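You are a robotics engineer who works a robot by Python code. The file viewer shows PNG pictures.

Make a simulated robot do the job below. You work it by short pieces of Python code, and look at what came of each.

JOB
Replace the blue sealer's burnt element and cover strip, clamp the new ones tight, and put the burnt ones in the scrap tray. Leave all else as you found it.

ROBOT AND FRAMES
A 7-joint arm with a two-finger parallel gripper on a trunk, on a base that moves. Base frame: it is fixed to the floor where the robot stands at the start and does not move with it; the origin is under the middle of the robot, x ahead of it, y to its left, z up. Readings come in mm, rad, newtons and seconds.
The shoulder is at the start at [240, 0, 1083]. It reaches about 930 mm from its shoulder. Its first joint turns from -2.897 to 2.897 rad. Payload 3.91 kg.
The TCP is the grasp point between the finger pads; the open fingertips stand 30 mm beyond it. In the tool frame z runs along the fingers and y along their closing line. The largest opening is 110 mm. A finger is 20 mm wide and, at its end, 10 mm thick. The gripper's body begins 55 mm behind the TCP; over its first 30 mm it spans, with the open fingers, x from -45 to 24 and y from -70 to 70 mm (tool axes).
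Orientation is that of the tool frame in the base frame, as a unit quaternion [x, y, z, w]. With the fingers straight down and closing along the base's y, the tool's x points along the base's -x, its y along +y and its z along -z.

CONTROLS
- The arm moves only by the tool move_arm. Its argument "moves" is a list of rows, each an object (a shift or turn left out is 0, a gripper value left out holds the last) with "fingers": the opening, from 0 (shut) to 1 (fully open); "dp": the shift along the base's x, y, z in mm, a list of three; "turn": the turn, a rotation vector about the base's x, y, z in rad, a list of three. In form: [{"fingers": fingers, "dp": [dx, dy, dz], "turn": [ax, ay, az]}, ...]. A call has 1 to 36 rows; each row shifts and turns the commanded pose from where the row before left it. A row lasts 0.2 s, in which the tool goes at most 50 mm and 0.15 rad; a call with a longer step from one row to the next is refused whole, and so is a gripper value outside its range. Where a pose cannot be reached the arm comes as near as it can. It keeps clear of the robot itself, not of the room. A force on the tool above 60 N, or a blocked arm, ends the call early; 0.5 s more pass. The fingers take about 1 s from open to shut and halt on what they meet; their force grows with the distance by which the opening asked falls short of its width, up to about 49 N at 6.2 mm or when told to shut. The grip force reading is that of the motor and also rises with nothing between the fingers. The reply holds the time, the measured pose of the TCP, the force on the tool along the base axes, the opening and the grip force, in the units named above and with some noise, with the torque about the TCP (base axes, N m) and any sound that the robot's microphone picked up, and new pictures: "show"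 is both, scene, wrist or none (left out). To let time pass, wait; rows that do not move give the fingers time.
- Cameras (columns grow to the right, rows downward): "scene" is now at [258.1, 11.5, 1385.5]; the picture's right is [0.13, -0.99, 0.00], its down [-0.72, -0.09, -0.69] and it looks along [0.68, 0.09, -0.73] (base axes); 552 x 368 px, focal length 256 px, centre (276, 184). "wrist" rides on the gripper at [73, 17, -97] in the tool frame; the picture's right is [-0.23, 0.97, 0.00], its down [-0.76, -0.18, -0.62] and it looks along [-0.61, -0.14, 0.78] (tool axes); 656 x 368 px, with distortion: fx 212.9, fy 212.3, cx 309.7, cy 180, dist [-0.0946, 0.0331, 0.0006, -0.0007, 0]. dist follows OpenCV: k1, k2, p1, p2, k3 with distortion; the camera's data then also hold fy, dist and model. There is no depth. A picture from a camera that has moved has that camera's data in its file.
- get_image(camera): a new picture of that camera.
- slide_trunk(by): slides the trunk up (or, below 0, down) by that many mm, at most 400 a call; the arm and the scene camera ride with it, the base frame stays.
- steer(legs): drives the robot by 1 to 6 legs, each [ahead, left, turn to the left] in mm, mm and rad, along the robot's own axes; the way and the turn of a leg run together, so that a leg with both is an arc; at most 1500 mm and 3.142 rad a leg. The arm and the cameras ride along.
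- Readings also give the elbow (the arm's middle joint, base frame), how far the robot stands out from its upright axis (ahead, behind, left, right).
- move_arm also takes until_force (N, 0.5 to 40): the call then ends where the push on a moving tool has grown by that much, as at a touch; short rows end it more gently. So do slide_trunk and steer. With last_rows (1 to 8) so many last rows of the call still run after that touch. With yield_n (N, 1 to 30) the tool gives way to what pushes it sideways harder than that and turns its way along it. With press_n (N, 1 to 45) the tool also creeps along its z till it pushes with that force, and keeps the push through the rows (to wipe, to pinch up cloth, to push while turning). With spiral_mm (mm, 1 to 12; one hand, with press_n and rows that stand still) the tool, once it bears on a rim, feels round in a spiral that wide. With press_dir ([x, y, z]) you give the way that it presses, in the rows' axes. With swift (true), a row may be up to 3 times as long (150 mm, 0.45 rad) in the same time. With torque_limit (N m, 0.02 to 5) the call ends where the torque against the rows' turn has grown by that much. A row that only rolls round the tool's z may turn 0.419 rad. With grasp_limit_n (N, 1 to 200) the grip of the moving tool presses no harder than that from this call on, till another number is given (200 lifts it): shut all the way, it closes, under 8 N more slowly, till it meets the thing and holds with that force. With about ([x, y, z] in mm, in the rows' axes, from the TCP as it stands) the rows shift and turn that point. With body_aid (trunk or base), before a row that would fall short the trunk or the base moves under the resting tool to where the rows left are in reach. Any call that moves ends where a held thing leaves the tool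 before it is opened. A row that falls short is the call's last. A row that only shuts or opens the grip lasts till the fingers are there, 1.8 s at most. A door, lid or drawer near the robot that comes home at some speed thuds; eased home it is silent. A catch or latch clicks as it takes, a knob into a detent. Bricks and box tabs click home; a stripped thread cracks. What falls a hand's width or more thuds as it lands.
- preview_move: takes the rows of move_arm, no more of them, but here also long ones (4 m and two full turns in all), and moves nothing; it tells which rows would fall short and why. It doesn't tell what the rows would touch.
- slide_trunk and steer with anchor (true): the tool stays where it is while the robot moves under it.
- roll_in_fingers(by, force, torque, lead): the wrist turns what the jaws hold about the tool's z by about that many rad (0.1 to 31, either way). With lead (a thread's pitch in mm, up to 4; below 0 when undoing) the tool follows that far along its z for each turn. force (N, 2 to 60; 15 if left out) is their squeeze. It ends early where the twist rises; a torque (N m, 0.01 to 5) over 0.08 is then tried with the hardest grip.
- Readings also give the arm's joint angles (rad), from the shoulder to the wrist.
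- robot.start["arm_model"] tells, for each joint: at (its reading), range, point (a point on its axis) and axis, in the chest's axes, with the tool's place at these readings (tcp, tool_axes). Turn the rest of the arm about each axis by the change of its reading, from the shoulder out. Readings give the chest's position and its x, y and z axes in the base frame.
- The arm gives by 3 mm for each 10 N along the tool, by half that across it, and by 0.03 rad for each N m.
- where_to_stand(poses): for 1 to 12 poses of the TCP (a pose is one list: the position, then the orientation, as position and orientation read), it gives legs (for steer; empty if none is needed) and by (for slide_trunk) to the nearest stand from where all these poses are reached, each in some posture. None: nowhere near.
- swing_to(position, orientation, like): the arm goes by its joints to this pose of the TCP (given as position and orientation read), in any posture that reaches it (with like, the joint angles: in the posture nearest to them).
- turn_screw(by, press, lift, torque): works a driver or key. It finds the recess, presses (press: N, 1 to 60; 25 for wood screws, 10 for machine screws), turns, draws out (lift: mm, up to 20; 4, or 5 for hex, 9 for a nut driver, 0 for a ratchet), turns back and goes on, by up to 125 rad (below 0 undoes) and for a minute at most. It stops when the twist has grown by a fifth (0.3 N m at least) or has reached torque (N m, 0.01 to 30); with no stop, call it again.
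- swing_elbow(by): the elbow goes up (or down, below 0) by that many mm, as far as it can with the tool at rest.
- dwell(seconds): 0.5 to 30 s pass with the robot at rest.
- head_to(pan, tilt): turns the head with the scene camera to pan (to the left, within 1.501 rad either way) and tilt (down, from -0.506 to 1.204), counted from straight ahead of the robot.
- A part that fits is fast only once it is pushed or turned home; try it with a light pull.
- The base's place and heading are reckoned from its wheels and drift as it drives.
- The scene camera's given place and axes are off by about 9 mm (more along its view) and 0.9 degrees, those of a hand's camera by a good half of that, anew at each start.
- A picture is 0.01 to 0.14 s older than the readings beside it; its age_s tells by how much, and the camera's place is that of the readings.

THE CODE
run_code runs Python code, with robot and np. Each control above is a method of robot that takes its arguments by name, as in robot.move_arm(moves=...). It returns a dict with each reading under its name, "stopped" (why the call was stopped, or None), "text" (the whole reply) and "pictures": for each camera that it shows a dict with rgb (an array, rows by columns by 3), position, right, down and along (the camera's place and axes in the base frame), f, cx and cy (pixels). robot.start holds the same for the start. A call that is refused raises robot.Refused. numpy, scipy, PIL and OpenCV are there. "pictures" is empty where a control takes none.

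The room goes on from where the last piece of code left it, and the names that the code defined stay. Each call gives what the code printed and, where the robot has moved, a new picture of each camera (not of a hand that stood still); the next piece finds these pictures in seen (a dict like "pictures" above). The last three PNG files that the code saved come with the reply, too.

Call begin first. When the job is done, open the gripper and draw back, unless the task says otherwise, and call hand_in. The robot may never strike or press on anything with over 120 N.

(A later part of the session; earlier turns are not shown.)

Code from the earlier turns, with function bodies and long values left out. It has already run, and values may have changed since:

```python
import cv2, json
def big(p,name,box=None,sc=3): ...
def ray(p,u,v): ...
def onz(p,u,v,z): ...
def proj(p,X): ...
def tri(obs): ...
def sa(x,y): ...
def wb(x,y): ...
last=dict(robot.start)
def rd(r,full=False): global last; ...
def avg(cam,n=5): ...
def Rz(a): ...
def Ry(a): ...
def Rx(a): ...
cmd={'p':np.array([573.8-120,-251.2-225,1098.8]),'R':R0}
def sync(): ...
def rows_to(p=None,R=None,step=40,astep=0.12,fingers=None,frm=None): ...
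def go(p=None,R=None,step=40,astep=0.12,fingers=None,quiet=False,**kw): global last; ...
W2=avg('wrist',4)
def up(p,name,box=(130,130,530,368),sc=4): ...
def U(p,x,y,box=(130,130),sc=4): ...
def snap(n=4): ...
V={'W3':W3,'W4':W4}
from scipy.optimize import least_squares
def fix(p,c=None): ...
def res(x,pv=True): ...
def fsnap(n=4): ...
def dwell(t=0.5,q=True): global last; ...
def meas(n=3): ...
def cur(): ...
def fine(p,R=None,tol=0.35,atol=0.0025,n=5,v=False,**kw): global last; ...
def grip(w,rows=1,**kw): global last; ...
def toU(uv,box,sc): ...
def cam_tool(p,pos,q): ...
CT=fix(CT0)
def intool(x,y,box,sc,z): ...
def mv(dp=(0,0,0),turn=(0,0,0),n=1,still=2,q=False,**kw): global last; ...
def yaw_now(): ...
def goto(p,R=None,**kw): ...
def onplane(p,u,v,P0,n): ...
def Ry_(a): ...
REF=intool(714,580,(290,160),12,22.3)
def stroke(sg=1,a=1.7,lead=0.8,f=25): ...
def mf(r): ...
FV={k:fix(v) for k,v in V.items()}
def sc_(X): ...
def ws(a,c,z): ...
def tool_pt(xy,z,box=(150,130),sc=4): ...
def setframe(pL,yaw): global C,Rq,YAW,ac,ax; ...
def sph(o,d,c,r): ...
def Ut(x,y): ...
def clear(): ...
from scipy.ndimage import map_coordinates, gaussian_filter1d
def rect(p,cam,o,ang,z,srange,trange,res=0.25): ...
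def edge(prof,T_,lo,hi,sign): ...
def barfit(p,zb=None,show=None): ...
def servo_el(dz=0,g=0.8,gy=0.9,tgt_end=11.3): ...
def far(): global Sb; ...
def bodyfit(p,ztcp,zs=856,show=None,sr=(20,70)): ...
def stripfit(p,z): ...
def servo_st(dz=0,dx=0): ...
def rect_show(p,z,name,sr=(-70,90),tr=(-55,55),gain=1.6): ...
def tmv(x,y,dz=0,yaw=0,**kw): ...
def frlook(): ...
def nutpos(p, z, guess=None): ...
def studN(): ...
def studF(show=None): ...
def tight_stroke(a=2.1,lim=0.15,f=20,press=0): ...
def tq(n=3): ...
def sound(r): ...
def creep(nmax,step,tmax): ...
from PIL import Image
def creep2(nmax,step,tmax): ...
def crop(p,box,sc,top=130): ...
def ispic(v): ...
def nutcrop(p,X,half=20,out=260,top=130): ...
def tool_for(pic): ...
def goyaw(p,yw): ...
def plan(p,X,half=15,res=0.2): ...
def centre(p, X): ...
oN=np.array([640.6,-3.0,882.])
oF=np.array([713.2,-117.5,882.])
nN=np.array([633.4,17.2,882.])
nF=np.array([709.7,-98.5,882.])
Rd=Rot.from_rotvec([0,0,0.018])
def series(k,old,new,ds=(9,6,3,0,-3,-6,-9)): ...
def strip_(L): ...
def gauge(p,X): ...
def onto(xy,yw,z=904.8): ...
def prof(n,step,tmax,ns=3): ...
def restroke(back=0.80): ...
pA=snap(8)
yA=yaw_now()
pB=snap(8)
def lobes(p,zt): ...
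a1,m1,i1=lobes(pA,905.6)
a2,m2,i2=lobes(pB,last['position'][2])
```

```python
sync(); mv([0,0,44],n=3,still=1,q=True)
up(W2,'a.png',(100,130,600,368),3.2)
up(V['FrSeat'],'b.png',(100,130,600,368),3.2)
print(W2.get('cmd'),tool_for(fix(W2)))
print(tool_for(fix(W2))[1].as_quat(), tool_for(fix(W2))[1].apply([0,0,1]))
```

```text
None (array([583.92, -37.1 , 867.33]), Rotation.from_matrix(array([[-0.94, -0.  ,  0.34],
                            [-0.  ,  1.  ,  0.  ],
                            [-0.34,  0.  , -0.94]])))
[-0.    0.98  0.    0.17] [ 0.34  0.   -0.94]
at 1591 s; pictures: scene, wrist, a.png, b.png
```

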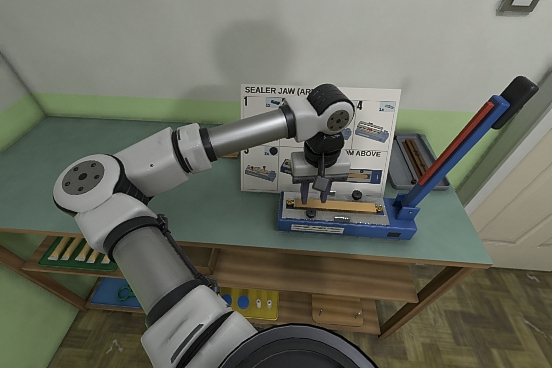

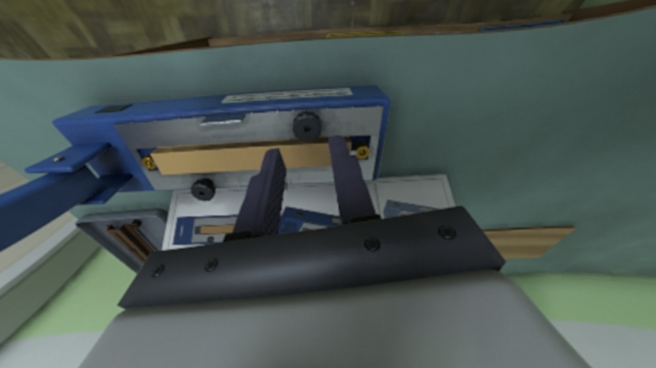

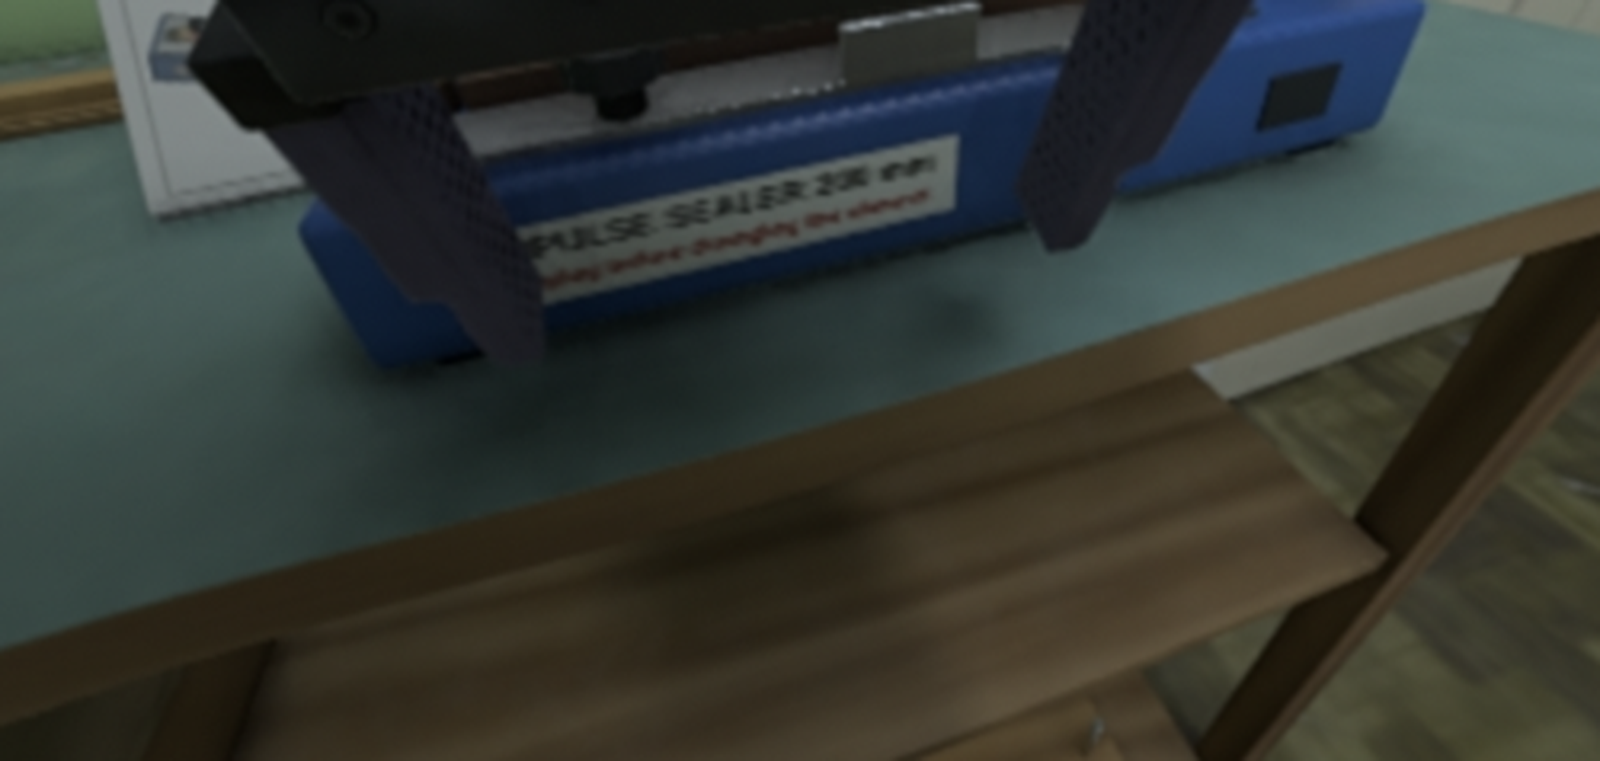

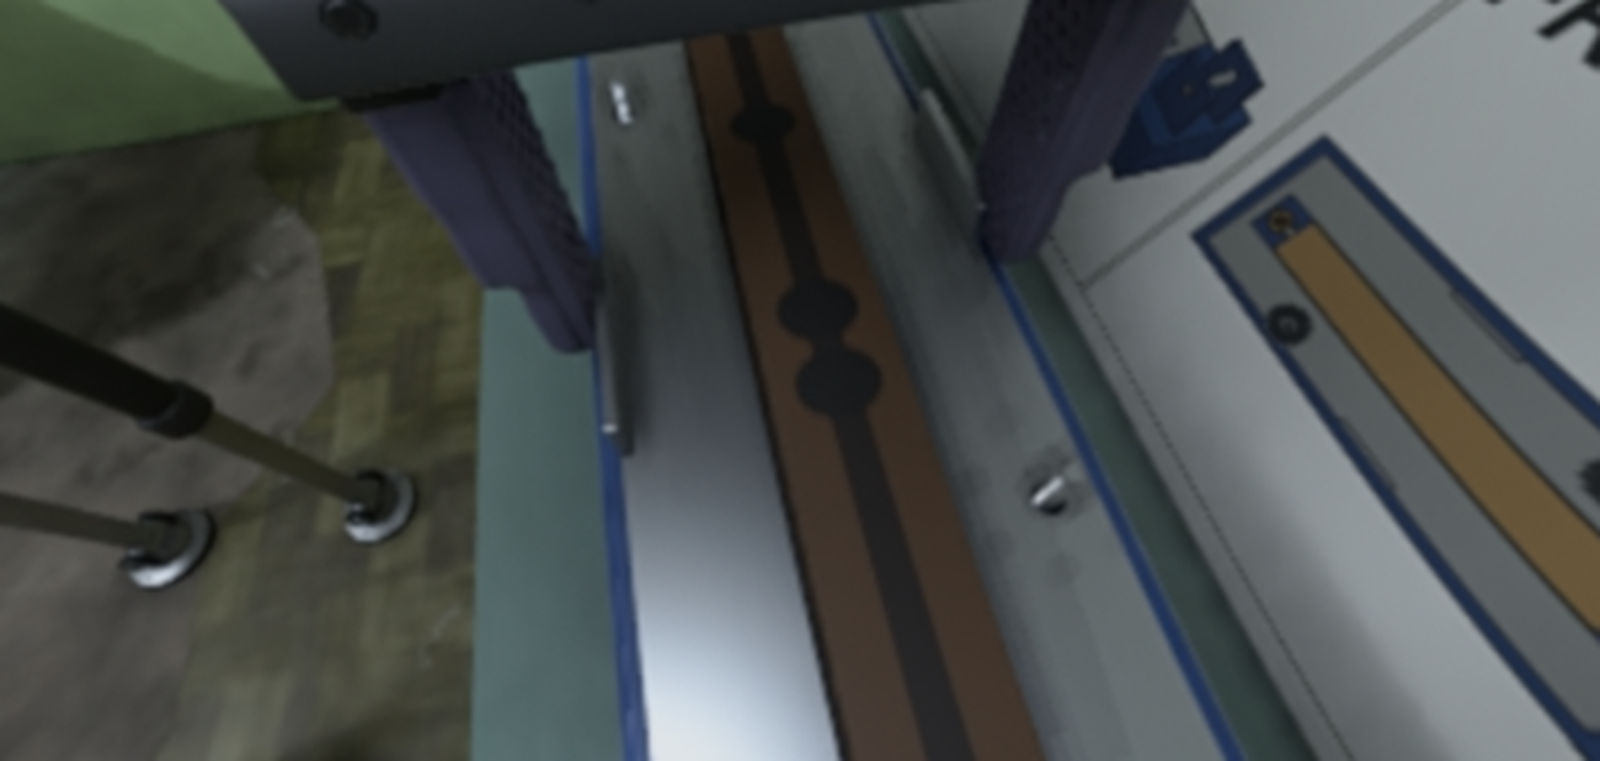

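```python
FW2=fix(W2); pt_,Rm=tool_for(FW2); t=nN+Rd.apply(pt_-oN); Rn=Rd*Rm; print(t)
sync(); go([565,t[1],950],Rn,step=20,quiet=True); grip(110,3); sync()
go([t[0]-5,t[1],900],Rn,step=20,quiet=True)
go(t,Rn,step=8,until_force=5); dwell(0.5)
N2=fsnap(10)
print(np.round(N2['position']-(nN+Rd.apply(FW2['position']-oN)),1))
def fl(p,box,sc,top=140):
    a=p['rgb'][::-1,::-1][box[1]:box[3],box[0]:box[2]].astype(np.float32)
    return cv2.resize(255*np.clip(a/top,0,1)**0.7,None,fx=sc,fy=sc,interpolation=cv2.INTER_CUBIC).clip(0,255).astype(np.uint8)
Image.fromarray(np.vstack([fl(W2,(230,125,450,200),7),fl(N2,(230,125,450,200),7)])).save('a.png')
```

```text
[577.34 -17.92 867.33]
t 1596.7 pos [575.8, -18.4, 901.9] q [-0.01, 0.985, 0.003, 0.171] F [-0.5, -0.2, 0.3] T [0.01, -0.06, -0.01] w 109.9 gf 0.0 stop None
   > joints allow a turn about the tool's z of: [1.396, -4.712]
[-2.8 -1.2 36. ]
at 1597 s; pictures: scene, wrist, a.png
```

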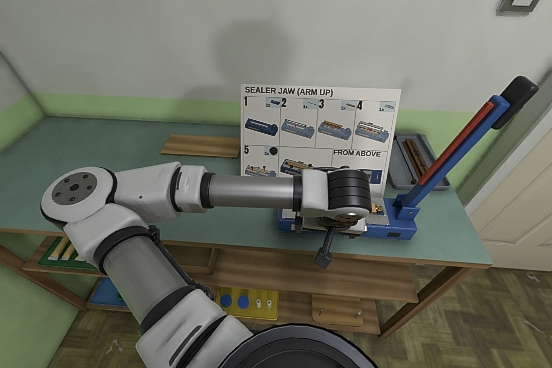

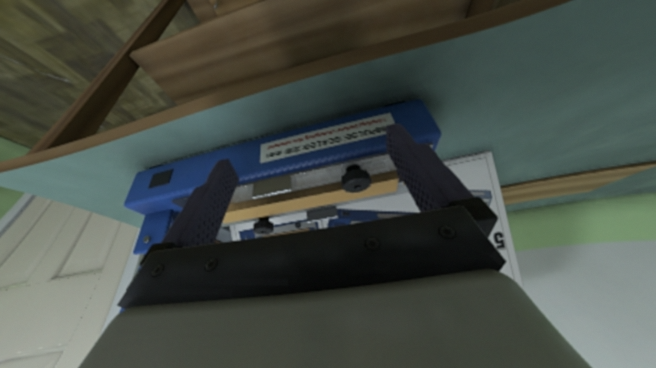

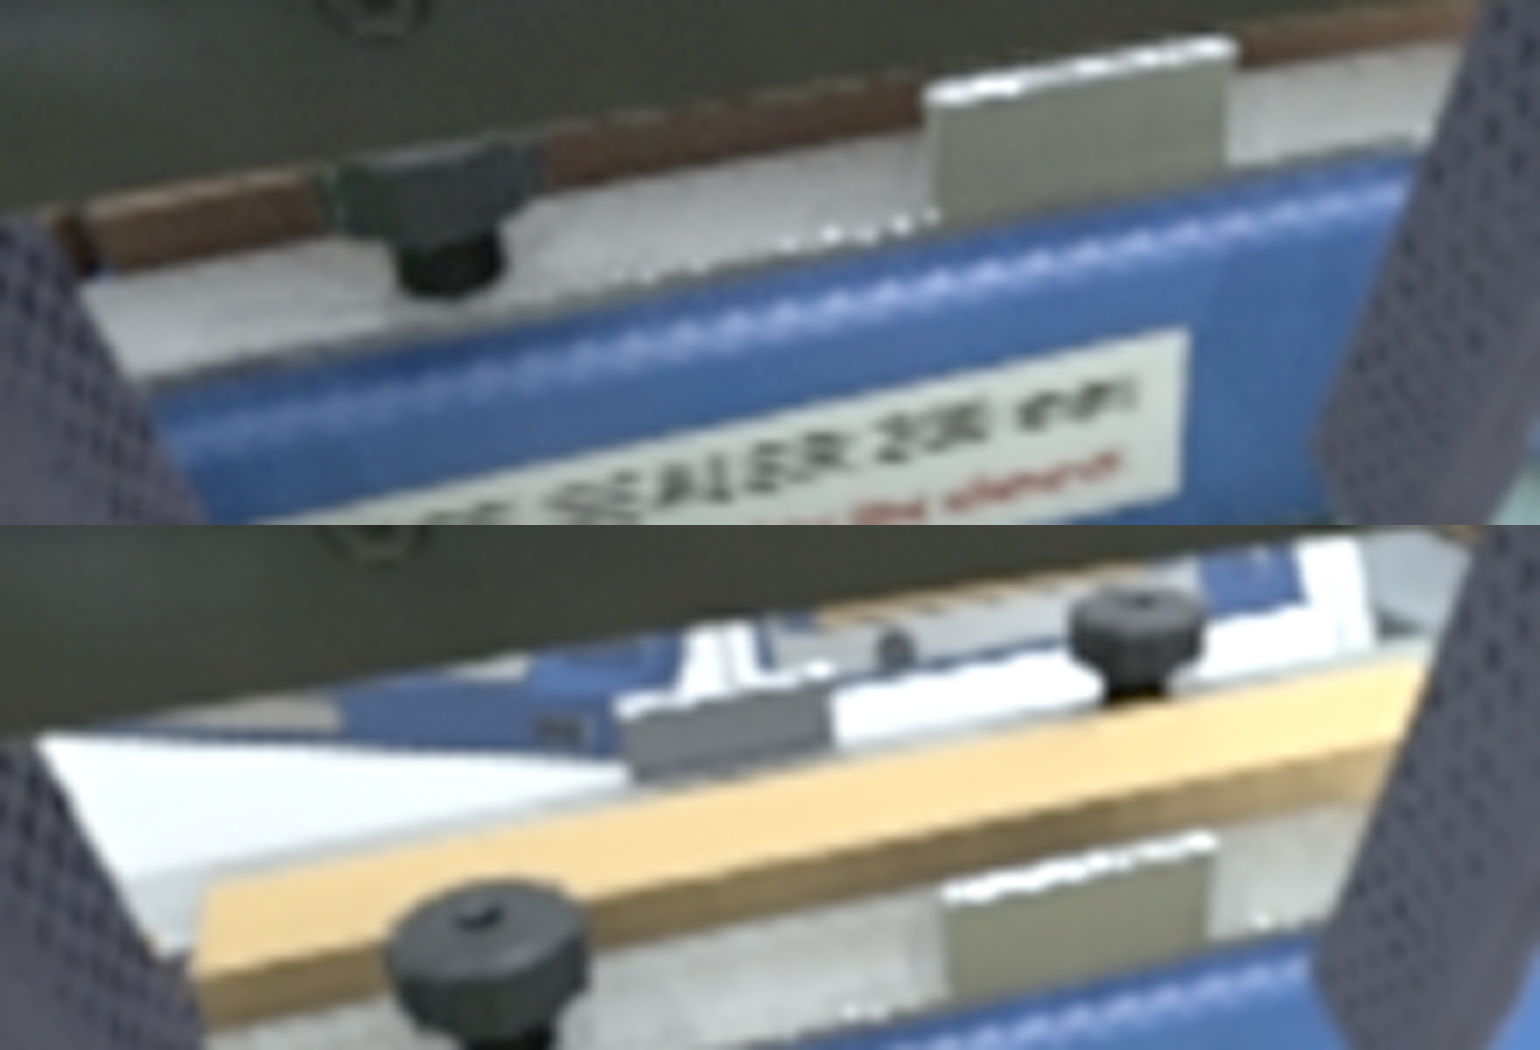

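```python
print(t,cmd['p'],last['position'])
sync()
print(robot.preview_move(moves=[{'dp':(t-cmd['p']).tolist()}])['text'])
print(last['text'])
```

```text
[577.34 -17.92 867.33] [577.34 -17.92 867.33] [575.8, -18.3, 901.9]
every row is in reach
time: 1597.2
position: [575.8, -18.3, 901.9]
orientation: [-0.01, 0.985, 0.003, 0.171]
contact_force: [-0.5, -0.4, -0.8]
mean force: [0.19, 0.42, 0.05]
ft_torque: [0.02, -0.01, 0.01]
grip_width: 109.9
grasp_force: 0.1
joint angles: [-1.08, 1.627, 1.491, 2.562, 1.817, 1.541, 1.653]
elbow: [432.8, 335.4, 1091.5]
trunk travel left (down, up): [-584.0, 99.0]
robot x, y, heading: [-2.5, 29.7, 0.022]
stands out: [598.0, 340.0, 362.0, 340.0]
chest position: [137.5, 28.8, 1069.0]
chest axes: [[0.9998, 0.0208, 0.0], [-0.0208, 0.9998, 0.0], [0.0, 0.0, 1.0]]
head pan, tilt: [0.129, 0.812]
at 1597 s; pictures: scene, wrist
```

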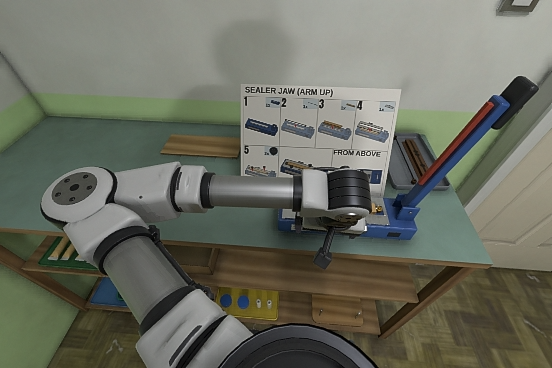

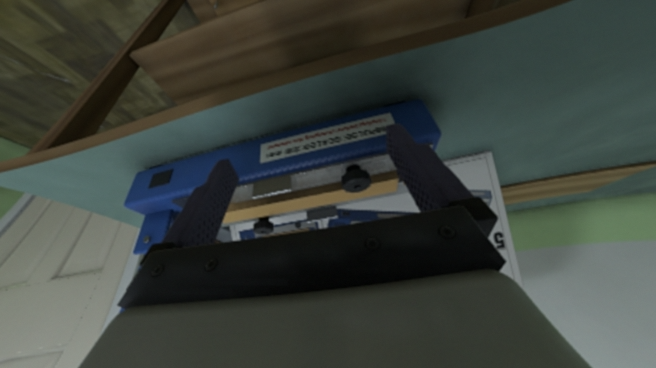

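```python
for z_ in (890,878,t[2]):
    sync(); r=go([t[0],t[1],z_],Rn,step=6,until_force=5)
dwell(0.5); print(last['position'])
N2=fsnap(10)
print(np.round(N2['position']-(nN+Rd.apply(FW2['position']-oN)),1))
Image.fromarray(np.vstack([fl(W2,(230,125,450,200),7),fl(N2,(230,125,450,200),7)])).save('a.png')
```

```text
t 1598.2 pos [576.6, -17.4, 889.3] q [-0.01, 0.985, 0.003, 0.171] F [-0.2, 0.3, 0.4] T [0.01, 0.04, 0.02] w 109.9 gf 0.1 stop None
   > joints allow a turn about the tool's z of: [1.396, -4.712]
t 1599.0 pos [577.8, -18.0, 879.0] q [-0.01, 0.984, 0.003, 0.177] F [-0.1, -0.1, 0.4] T [0.04, -0.03, 0.0] w 109.9 gf 0.0 stop None
   > joints allow a turn about the tool's z of: [1.396, -4.887]
t 1599.9 pos [577.6, -17.7, 866.7] q [-0.005, 0.985, 0.001, 0.172] F [0.4, 0.0, -0.7] T [0.02, 0.03, -0.03] w 109.9 gf 0.0 stop None
   > joints allow a turn about the tool's z of: [1.571, -4.887]
[577.5, -17.8, 866.8]
[ 0.9 -1.8  1.5]
at 1600 s; pictures: scene, wrist, a.png
```

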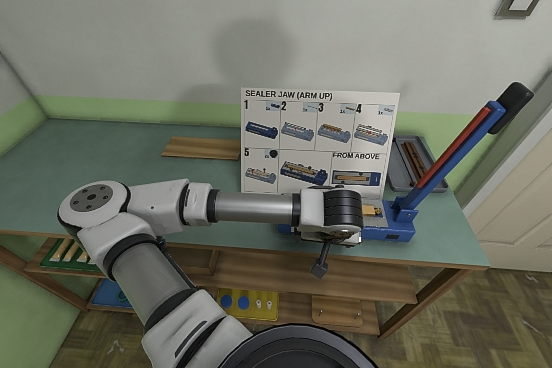

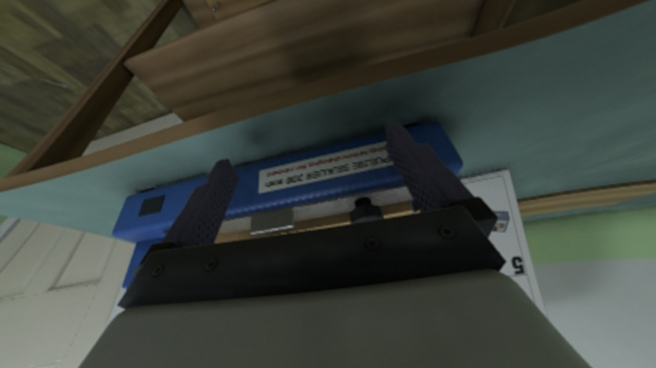

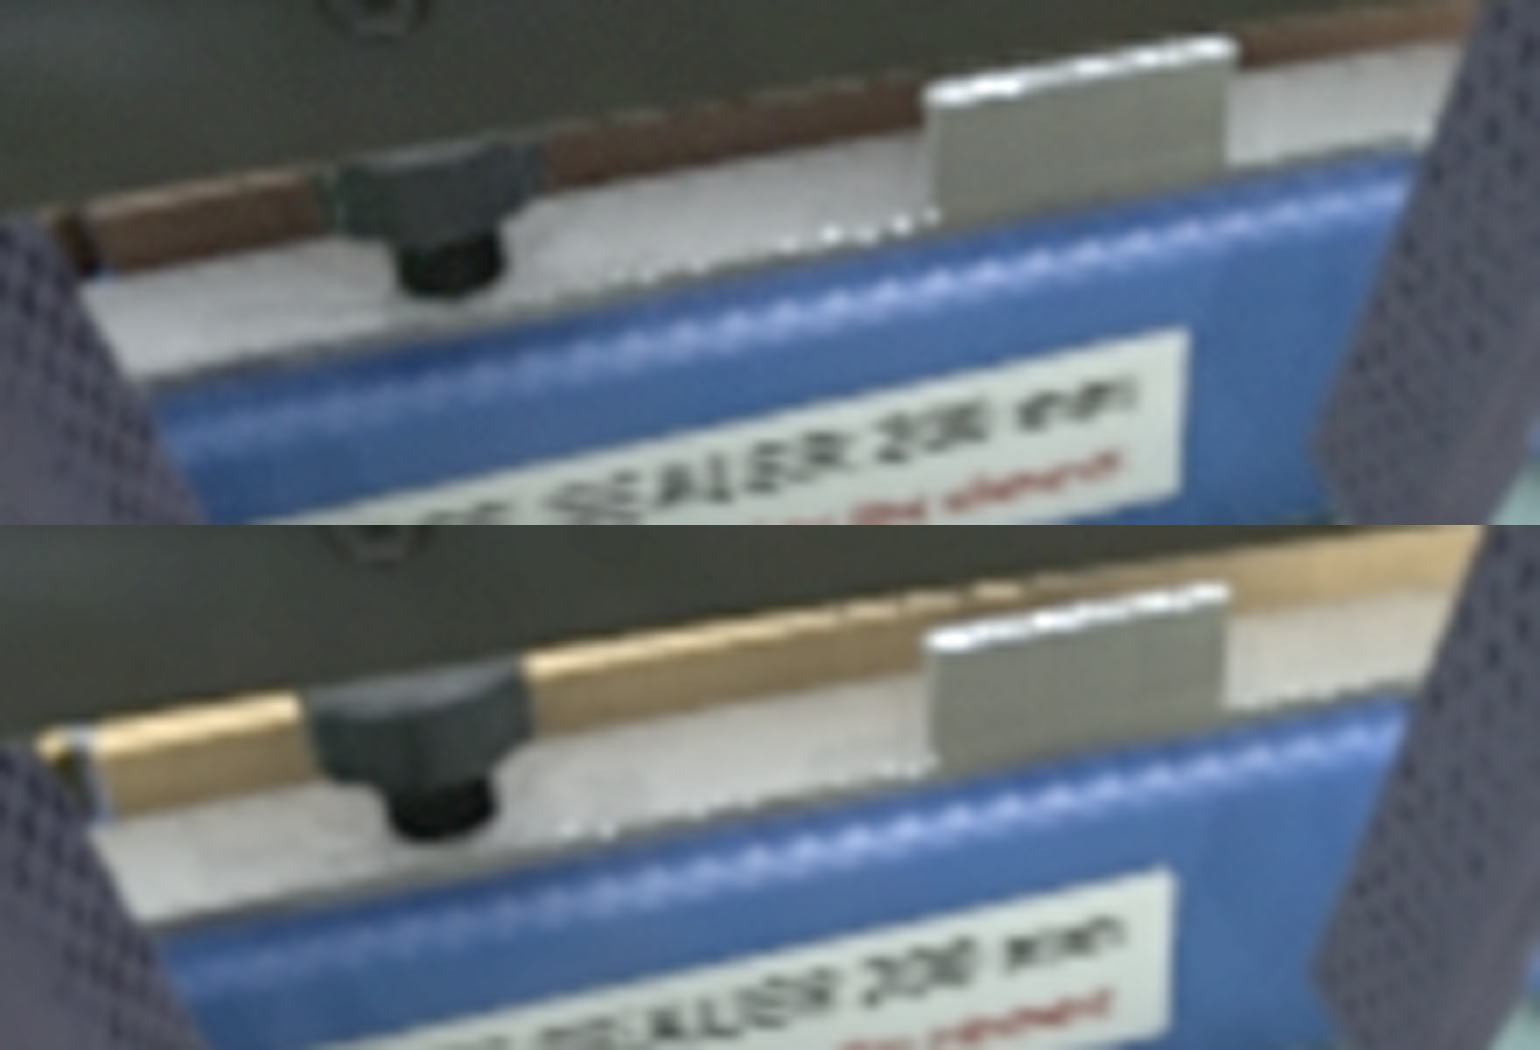

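```python
NS=[N2]
for d in ([0,1.2,-1.0],[0,0.6,-1.0],[-1.0,0,0],[0,0,-0.8]):
    mv(d,n=1,still=3,q=True,until_force=5); NS.append(fsnap(10)); print(last['position'])
def shift(A,B,box,ch=None,init=(0,0)):
    # shift of the flipped-picture patch from A to B, in px
    def g(p):
        a=p['rgb'][::-1,::-1].astype(np.float32); a=a.mean(2) if ch is None else a[:,:,ch]
        return cv2.GaussianBlur(a,(0,0),0.7)
    a,b=g(A),g(B); yy,xx=np.mgrid[box[1]:box[3],box[0]:box[2]].astype(float)
    ra=a[box[1]:box[3],box[0]:box[2]].ravel()
    def f(x):
        v=map_coordinates(b,[yy+x[1],xx+x[0]],order=3).ravel(); M=np.c_[v,np.ones_like(v)]
        return M@np.linalg.lstsq(M,ra,rcond=None)[0]-ra
    s_=least_squares(f,init,diff_step=None,x_scale=1.0); return s_.x,np.std(s_.fun)
boxes={'labelR':(385,168,406,200),'labelL':(270,192,310,222),'socket':(485,145,525,175),'collar':(283,160,306,169),'knobL':(276,153,290,162),'knobR':(298,150,309,160),'tabR':(400,136,411,147),'tabL':(358,145,368,153)}
for i,p in enumerate(NS):
    s0,_=shift(W2,p,boxes['labelR'],2)
    print(i,'labelR',np.round(s0,2),{k:np.round(shift(W2,p,b,2,s0)[0]-s0,2).tolist() for k,b in boxes.items() if k!='labelR'})
im=fl(W2,(230,125,540,230),5).copy()
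for b in boxes.values(): cv2.rectangle(im,((b[0]-230)*5,(b[1]-125)*5),((b[2]-230)*5,(b[3]-125)*5),(255,0,0),1)
Image.fromarray(np.vstack([im,fl(NS[-1],(230,125,540,230),5)])).save('a.png')
```

```text
[577.2, -16.4, 865.6]
[577.8, -16.7, 864.5]
[576.3, -17.3, 863.8]
[576.2, -17.1, 864.0]
0 labelR [-1.59  2.12] {'labelL': [0.58, -0.18], 'socket': [0.03, -0.19], 'collar': [0.29, 0.43], 'knobL': [0.12, 0.68], 'knobR': [0.38, 0.55], 'tabR': [1.4, -0.36], 'tabL': [1.16, -1.13]}
1 labelR [-0.59  0.87] {'labelL': [0.31, -0.18], 'socket': [-0.11, 0.01], 'collar': [0.25, 0.33], 'knobL': [0.07, 0.52], 'knobR': [0.27, 0.57], 'tabR': [1.42, -0.5], 'tabL': [0.89, -0.81]}
2 labelR [ 0.28 -0.36] {'labelL': [-0.01, -0.16], 'socket': [-0.03, 0.17], 'collar': [0.38, 0.32], 'knobL': [0.25, 0.32], 'knobR': [0.48, 0.16], 'tabR': [1.44, -0.34], 'tabL': [1.11, -1.0]}
3 labelR [-0.23 -0.86] {'labelL': [0.76, -0.47], 'socket': [-0.39, 0.29], 'collar': [0.76, 0.21], 'knobL': [0.72, 0.37], 'knobR': [0.74, 0.36], 'tabR': [1.38, -0.02], 'tabL': [1.09, -0.76]}
4 labelR [-0.17 -1.86] {'labelL': [0.49, -0.47], 'socket': [-0.13, 0.46], 'collar': [0.38, 0.1], 'knobL': [0.49, 0.3], 'knobR': [0.33, 0.31], 'tabR': [1.38, -0.05], 'tabL': [0.94, -0.67]}
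at 1604 s; pictures: scene, wrist, a.png
```

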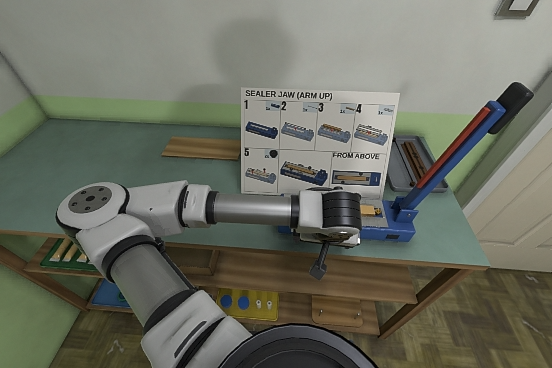

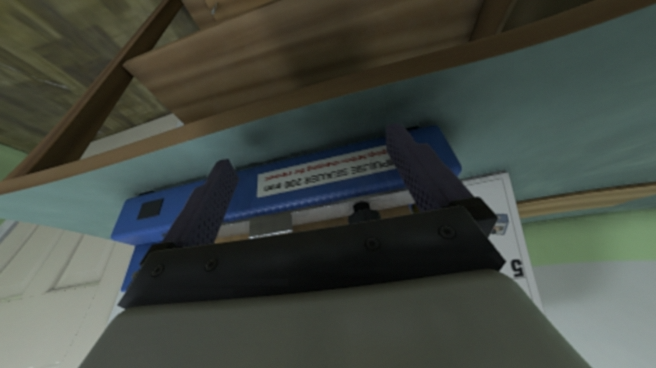

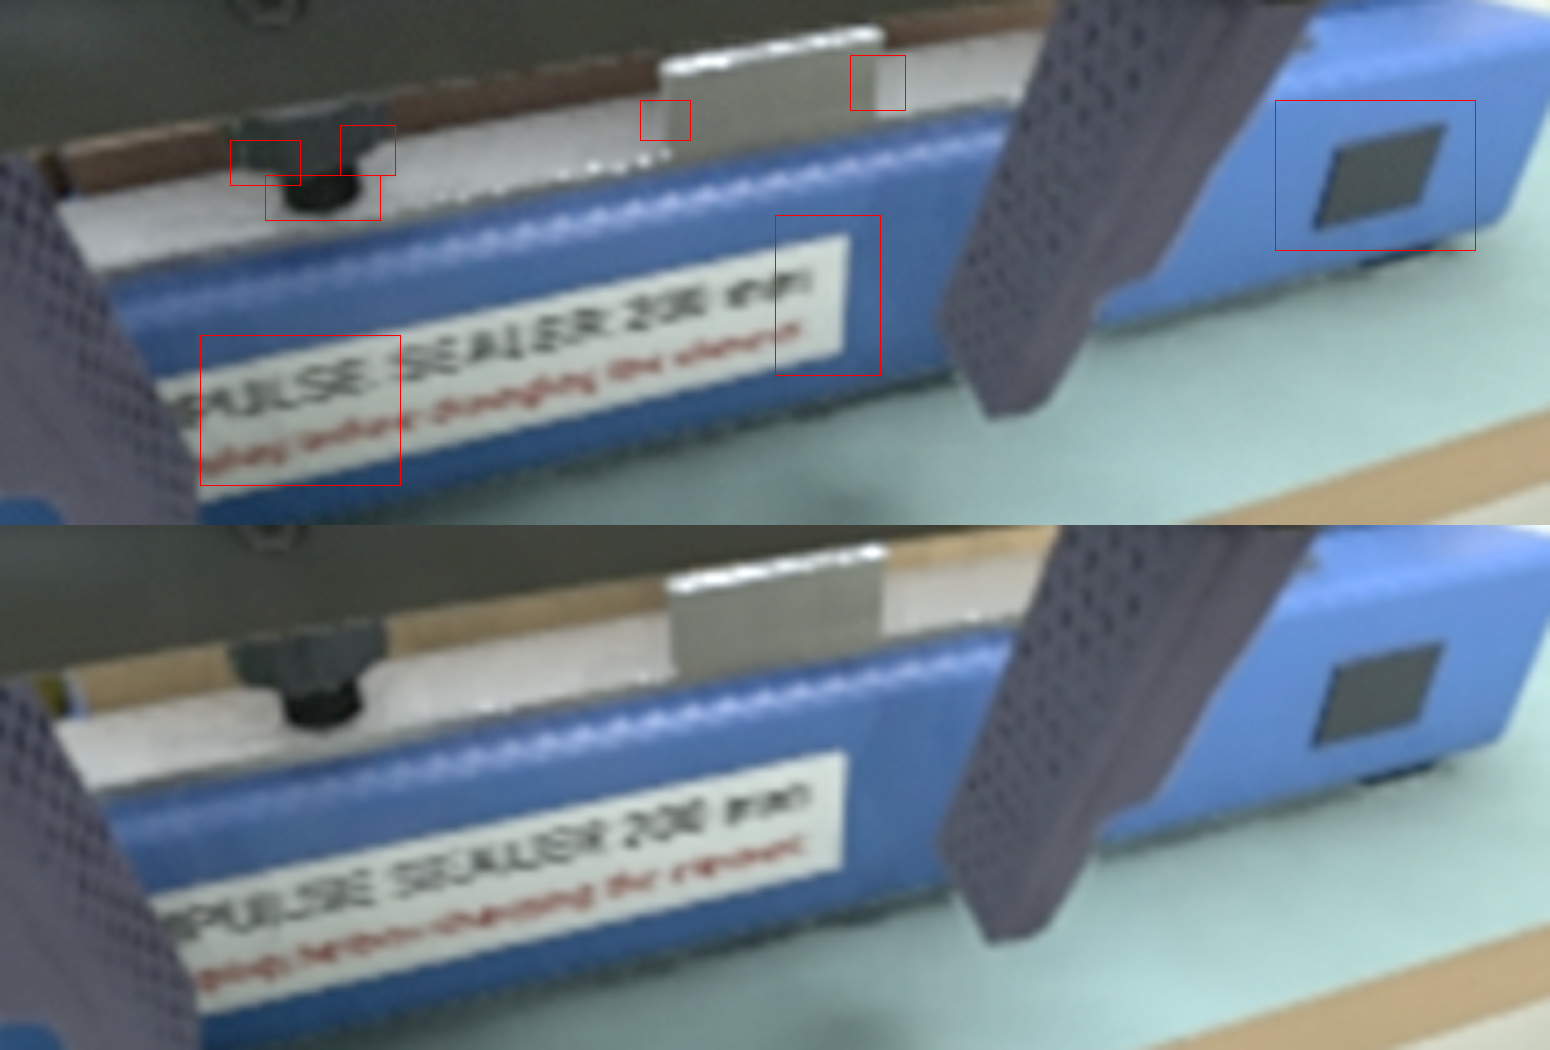

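```python
sync(); go([572,-17,905],Rn,step=15,quiet=True); go([572,-17,950],Rn,step=20); grip(34,3); sync()
go([600,5,950],Ry_(0.3),step=20)
onto([633.6,17.2],0.30,z=906)
pA=snap(10); yA=yaw_now(); zA=last['position'][2]
grip(0,3,grasp_limit_n=200); r=grip(0,2); rd(r)
for i in range(12):
    L=prof(1,0.025,0.66,2)
    if L[-1][1]>0.66 or L[-1][2]>23.7: break
```

```text
t 1606.2 pos [575.8, -17.9, 929.3] q [-0.009, 0.985, 0.003, 0.173] F [0.5, -0.3, 0.3] T [0.0, 0.03, 0.02] w 109.9 gf 0.1 stop None
   > joints allow a turn about the tool's z of: [1.396, -4.712]
t 1609.0 pos [599.9, 5.2, 950.2] q [-0.148, 0.989, -0.002, 0.0] F [-1.1, 0.3, 0.2] T [0.02, 0.0, -0.02] w 33.4 gf 0.1 stop None
   > joints allow a turn about the tool's z of: [1.396, -4.712]
pos [634.5, 18.3, 904.8] e [ 2.2 -1.4]
pos [634.1, 17.1, 906.4] e [ 0.4 -0.8]
pos [633.3, 16.5, 905.0] e [1.  0.2]
t 1619.4 pos [632.7, 16.8, 906.1] q [-0.15, 0.989, 0.002, -0.002] F [0.4, 0.0, -0.5] T [0.05, 0.03, -0.12] w 23.0 gf 49.2 stop None
   > mean force: [-0.3, 1.26, -0.16]
   > joints allow a turn about the tool's z of: [1.222, -4.712]
yaw 0.283 T 0.205 w 22.9 gf 49 [ 0.27  0.03 -0.11] []
yaw 0.263 T 0.330 w 22.9 gf 49 [-0.09 -0.33 -0.32] []
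yaw 0.237 T 0.355 w 22.9 gf 49 [-0.44 -0.34 -0.2 ] []
yaw 0.212 T 0.440 w 22.9 gf 49 [ 0.22 -0.09 -0.26] []
yaw 0.188 T 0.535 w 22.9 gf 49 [ 0.34 -0.5   0.4 ] []
yaw 0.172 T 0.685 w 23.0 gf 49 [ 0.04 -0.24 -0.04] []
at 1625 s; pictures: scene, wrist
```

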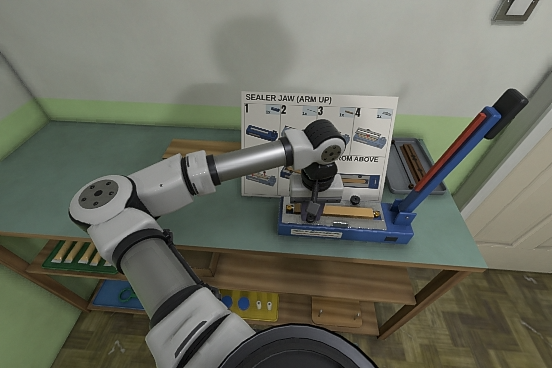

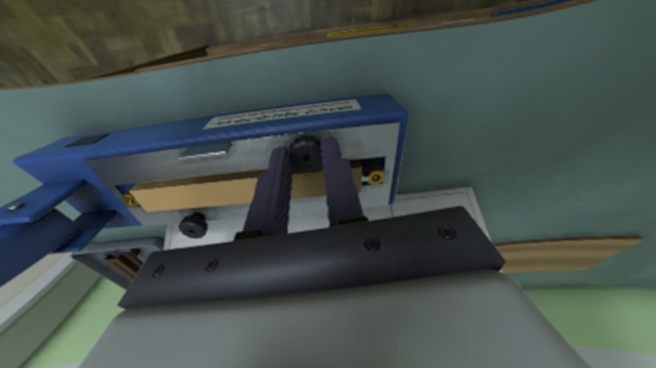

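```python
r=grip(33,3); print(sound(r)); sync()
mv(turn=[0,0,yA-yaw_now()],n=2,still=3,q=True); pB=snap(10)
a1,m1,i1=lobes(pA,zA); a2,m2,i2=lobes(pB,last['position'][2]); print(yA,yaw_now())
Image.fromarray(cv2.resize(np.hstack([i1,i2]),None,fx=2,fy=2)).save('a.png')
sync(); mv([0,0,22],n=2,still=3,q=True); grip(60,2); sync()
def scan(X,yw,xs,z=928):
    Rm=Ry_(yw); u=Rm.apply([76.7,20.4,0]); u/=np.linalg.norm(u); out=[]
    goyaw([X[0],X[1],z+12],yw)
    for d in xs:
        go([X[0]+u[0]*d,X[1]+u[1]*d,z],Rm,step=15,quiet=True); dwell(0.5); out.append(fsnap(5))
    return out
xs=np.arange(-52,18,4.)
GN=scan(nN,0.3,xs); GF=scan(nF,0.3,xs)
Image.fromarray(np.vstack([np.hstack([nutcrop(p,X,7,90,110) for p in L]) for L,X in ((GN,nN),(GF,nF))])).save('b.png')
```

```text
[]
0.30302647775028196 0.30530157226591825
at 1672 s; pictures: scene, wrist, a.png, b.png
```

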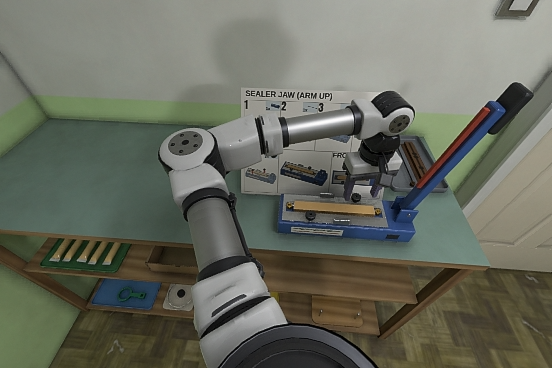

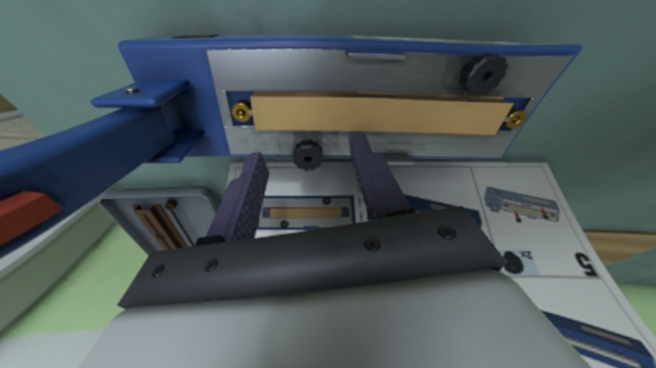

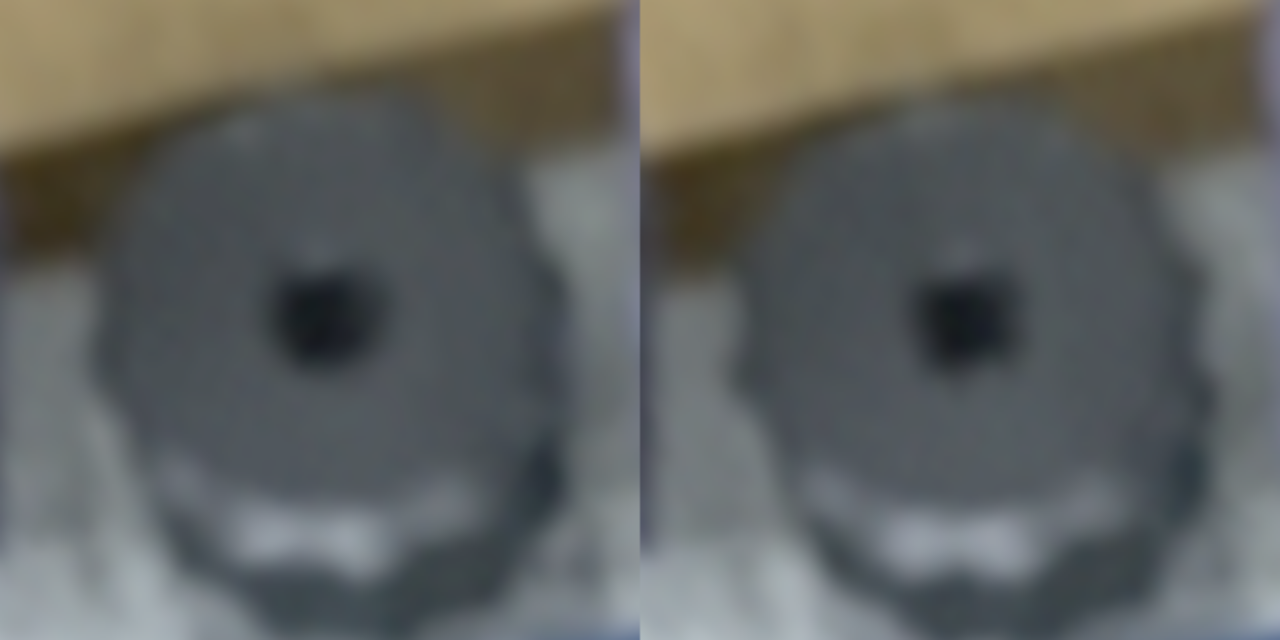

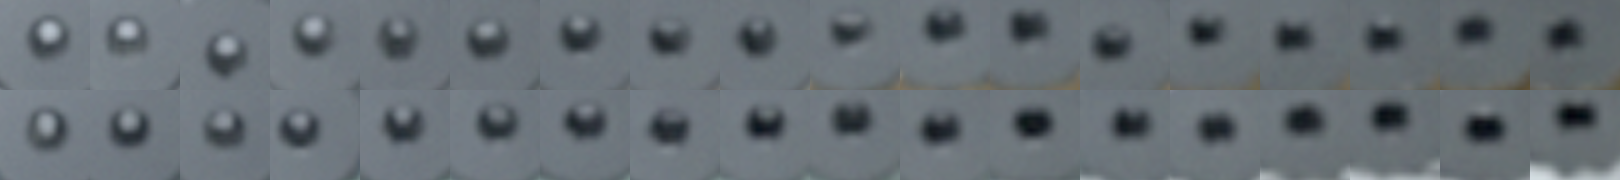

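```python
def g2(p,X):
    X=np.array(X,float)
    for it in range(4):
        im,S=plan(p,X,8,0.1); g=im.mean(2); xx,yy=np.meshgrid(S,S,indexing='ij'); rr=np.hypot(xx,yy)
        ring=(rr>5.5)&(rr<7.8); A=np.c_[np.ones(ring.sum()),xx[ring],yy[ring]]; co=np.linalg.lstsq(A,g[ring],rcond=None)[0]
        d=1-g/(co[0]+co[1]*xx+co[2]*yy); m=rr<5.5
        w=np.clip(np.abs(d)-0.1,0,0.15)*m; X=X+[(w*xx).sum()/w.sum(),(w*yy).sum()/w.sum(),0]
    c=p['position']-X; return np.hypot(c[0],c[1])/c[2],(d*m).sum()*0.01,co[0]
CN=np.array([g2(p,nN) for p in GN]); CF=np.array([g2(p,nF) for p in GF])
print(np.round(np.c_[CN,CF],2))
im=np.full((500,900,3),255,np.uint8)
for C_,col in ((CN,(255,0,0)),(CF,(0,0,255))):
    for t_,d_,_ in C_: cv2.circle(im,(int(t_*1200),int(480-d_*22)),5,col,-1)
for t_ in np.arange(0.1,0.8,0.1): cv2.line(im,(int(t_*1200),0),(int(t_*1200),500),(200,200,200))
Image.fromarray(im).save('a.png')
```

```text
[[ 0.18  8.43 41.76  0.19 11.71 41.27]
 [ 0.21  7.13 42.4   0.22 13.8  38.52]
 [ 0.23 10.67 39.03  0.24 12.13 38.31]
 [ 0.26  9.56 39.81  0.27 14.3  39.72]
 [ 0.29 13.31 37.51  0.3  15.21 38.79]
 [ 0.32 12.68 36.52  0.32 15.42 38.38]
 [ 0.35 13.93 36.88  0.35 16.17 37.29]
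 [ 0.37 15.4  37.66  0.38 17.68 38.45]
 [ 0.4  16.28 37.    0.4  17.98 38.29]
 [ 0.42 11.19 37.26  0.43 18.64 37.21]
 [ 0.45 16.97 37.5   0.46 18.81 37.31]
 [ 0.48 17.2  35.46  0.48 20.6  36.03]
 [ 0.51 17.18 35.56  0.51 19.46 36.44]
 [ 0.53 15.79 35.2   0.54 18.35 37.53]
 [ 0.56 17.31 33.84  0.57 21.12 35.61]
 [ 0.59 15.7  32.47  0.59 20.65 33.98]
 [ 0.61 16.65 31.83  0.63 21.74 33.83]
 [ 0.64 18.02 29.94  0.65 22.63 33.33]]
at 1672 s; pictures: a.png
```

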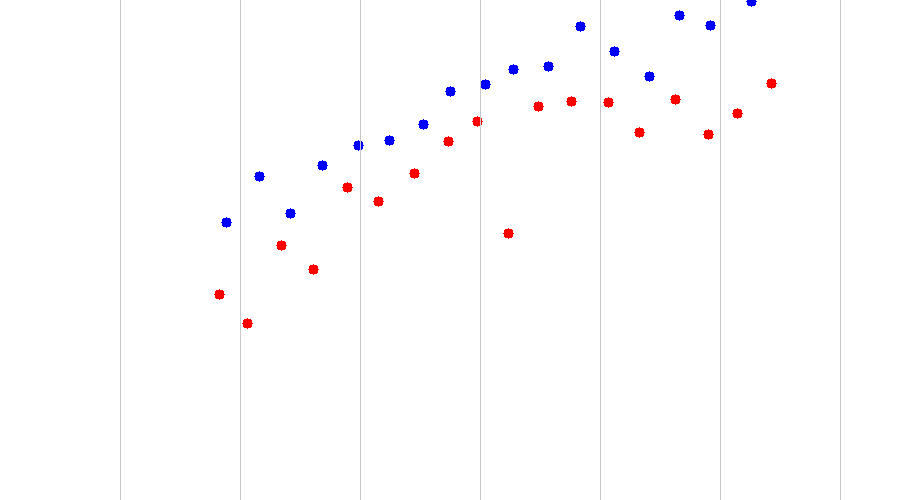

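```python
sync(); mv([0,0,22],n=2,still=3,q=True); grip(110,3); sync()
pt_,Rm=tool_for(FV['W4']); mid_o=(oN+oF)/2; mid_n=(nN+nF)/2; t=mid_n+Rd.apply(pt_-mid_o); print(t)
go(t,Rd*Rm,step=20,quiet=True); dwell(1.0); sync(); mv(t-np.array(last['position']),still=4,q=True)
N4=[fsnap(8)]
for d in ([1.5,0,0],[0,1.5,0],[-3,0,0],[0,-3,0],[1.5,1.5,-1.5],[0,0,3]):
    mv(d,n=1,still=4,q=True); N4.append(fsnap(8))
Image.fromarray(np.vstack([fl(FV['W4'],(130,150,530,330),3.9),fl(N4[0],(130,150,530,330),3.9)])).save('a.png')
```

```text
[669.5  -99.8  944.91]
at 1685 s; pictures: scene, wrist, a.png
```

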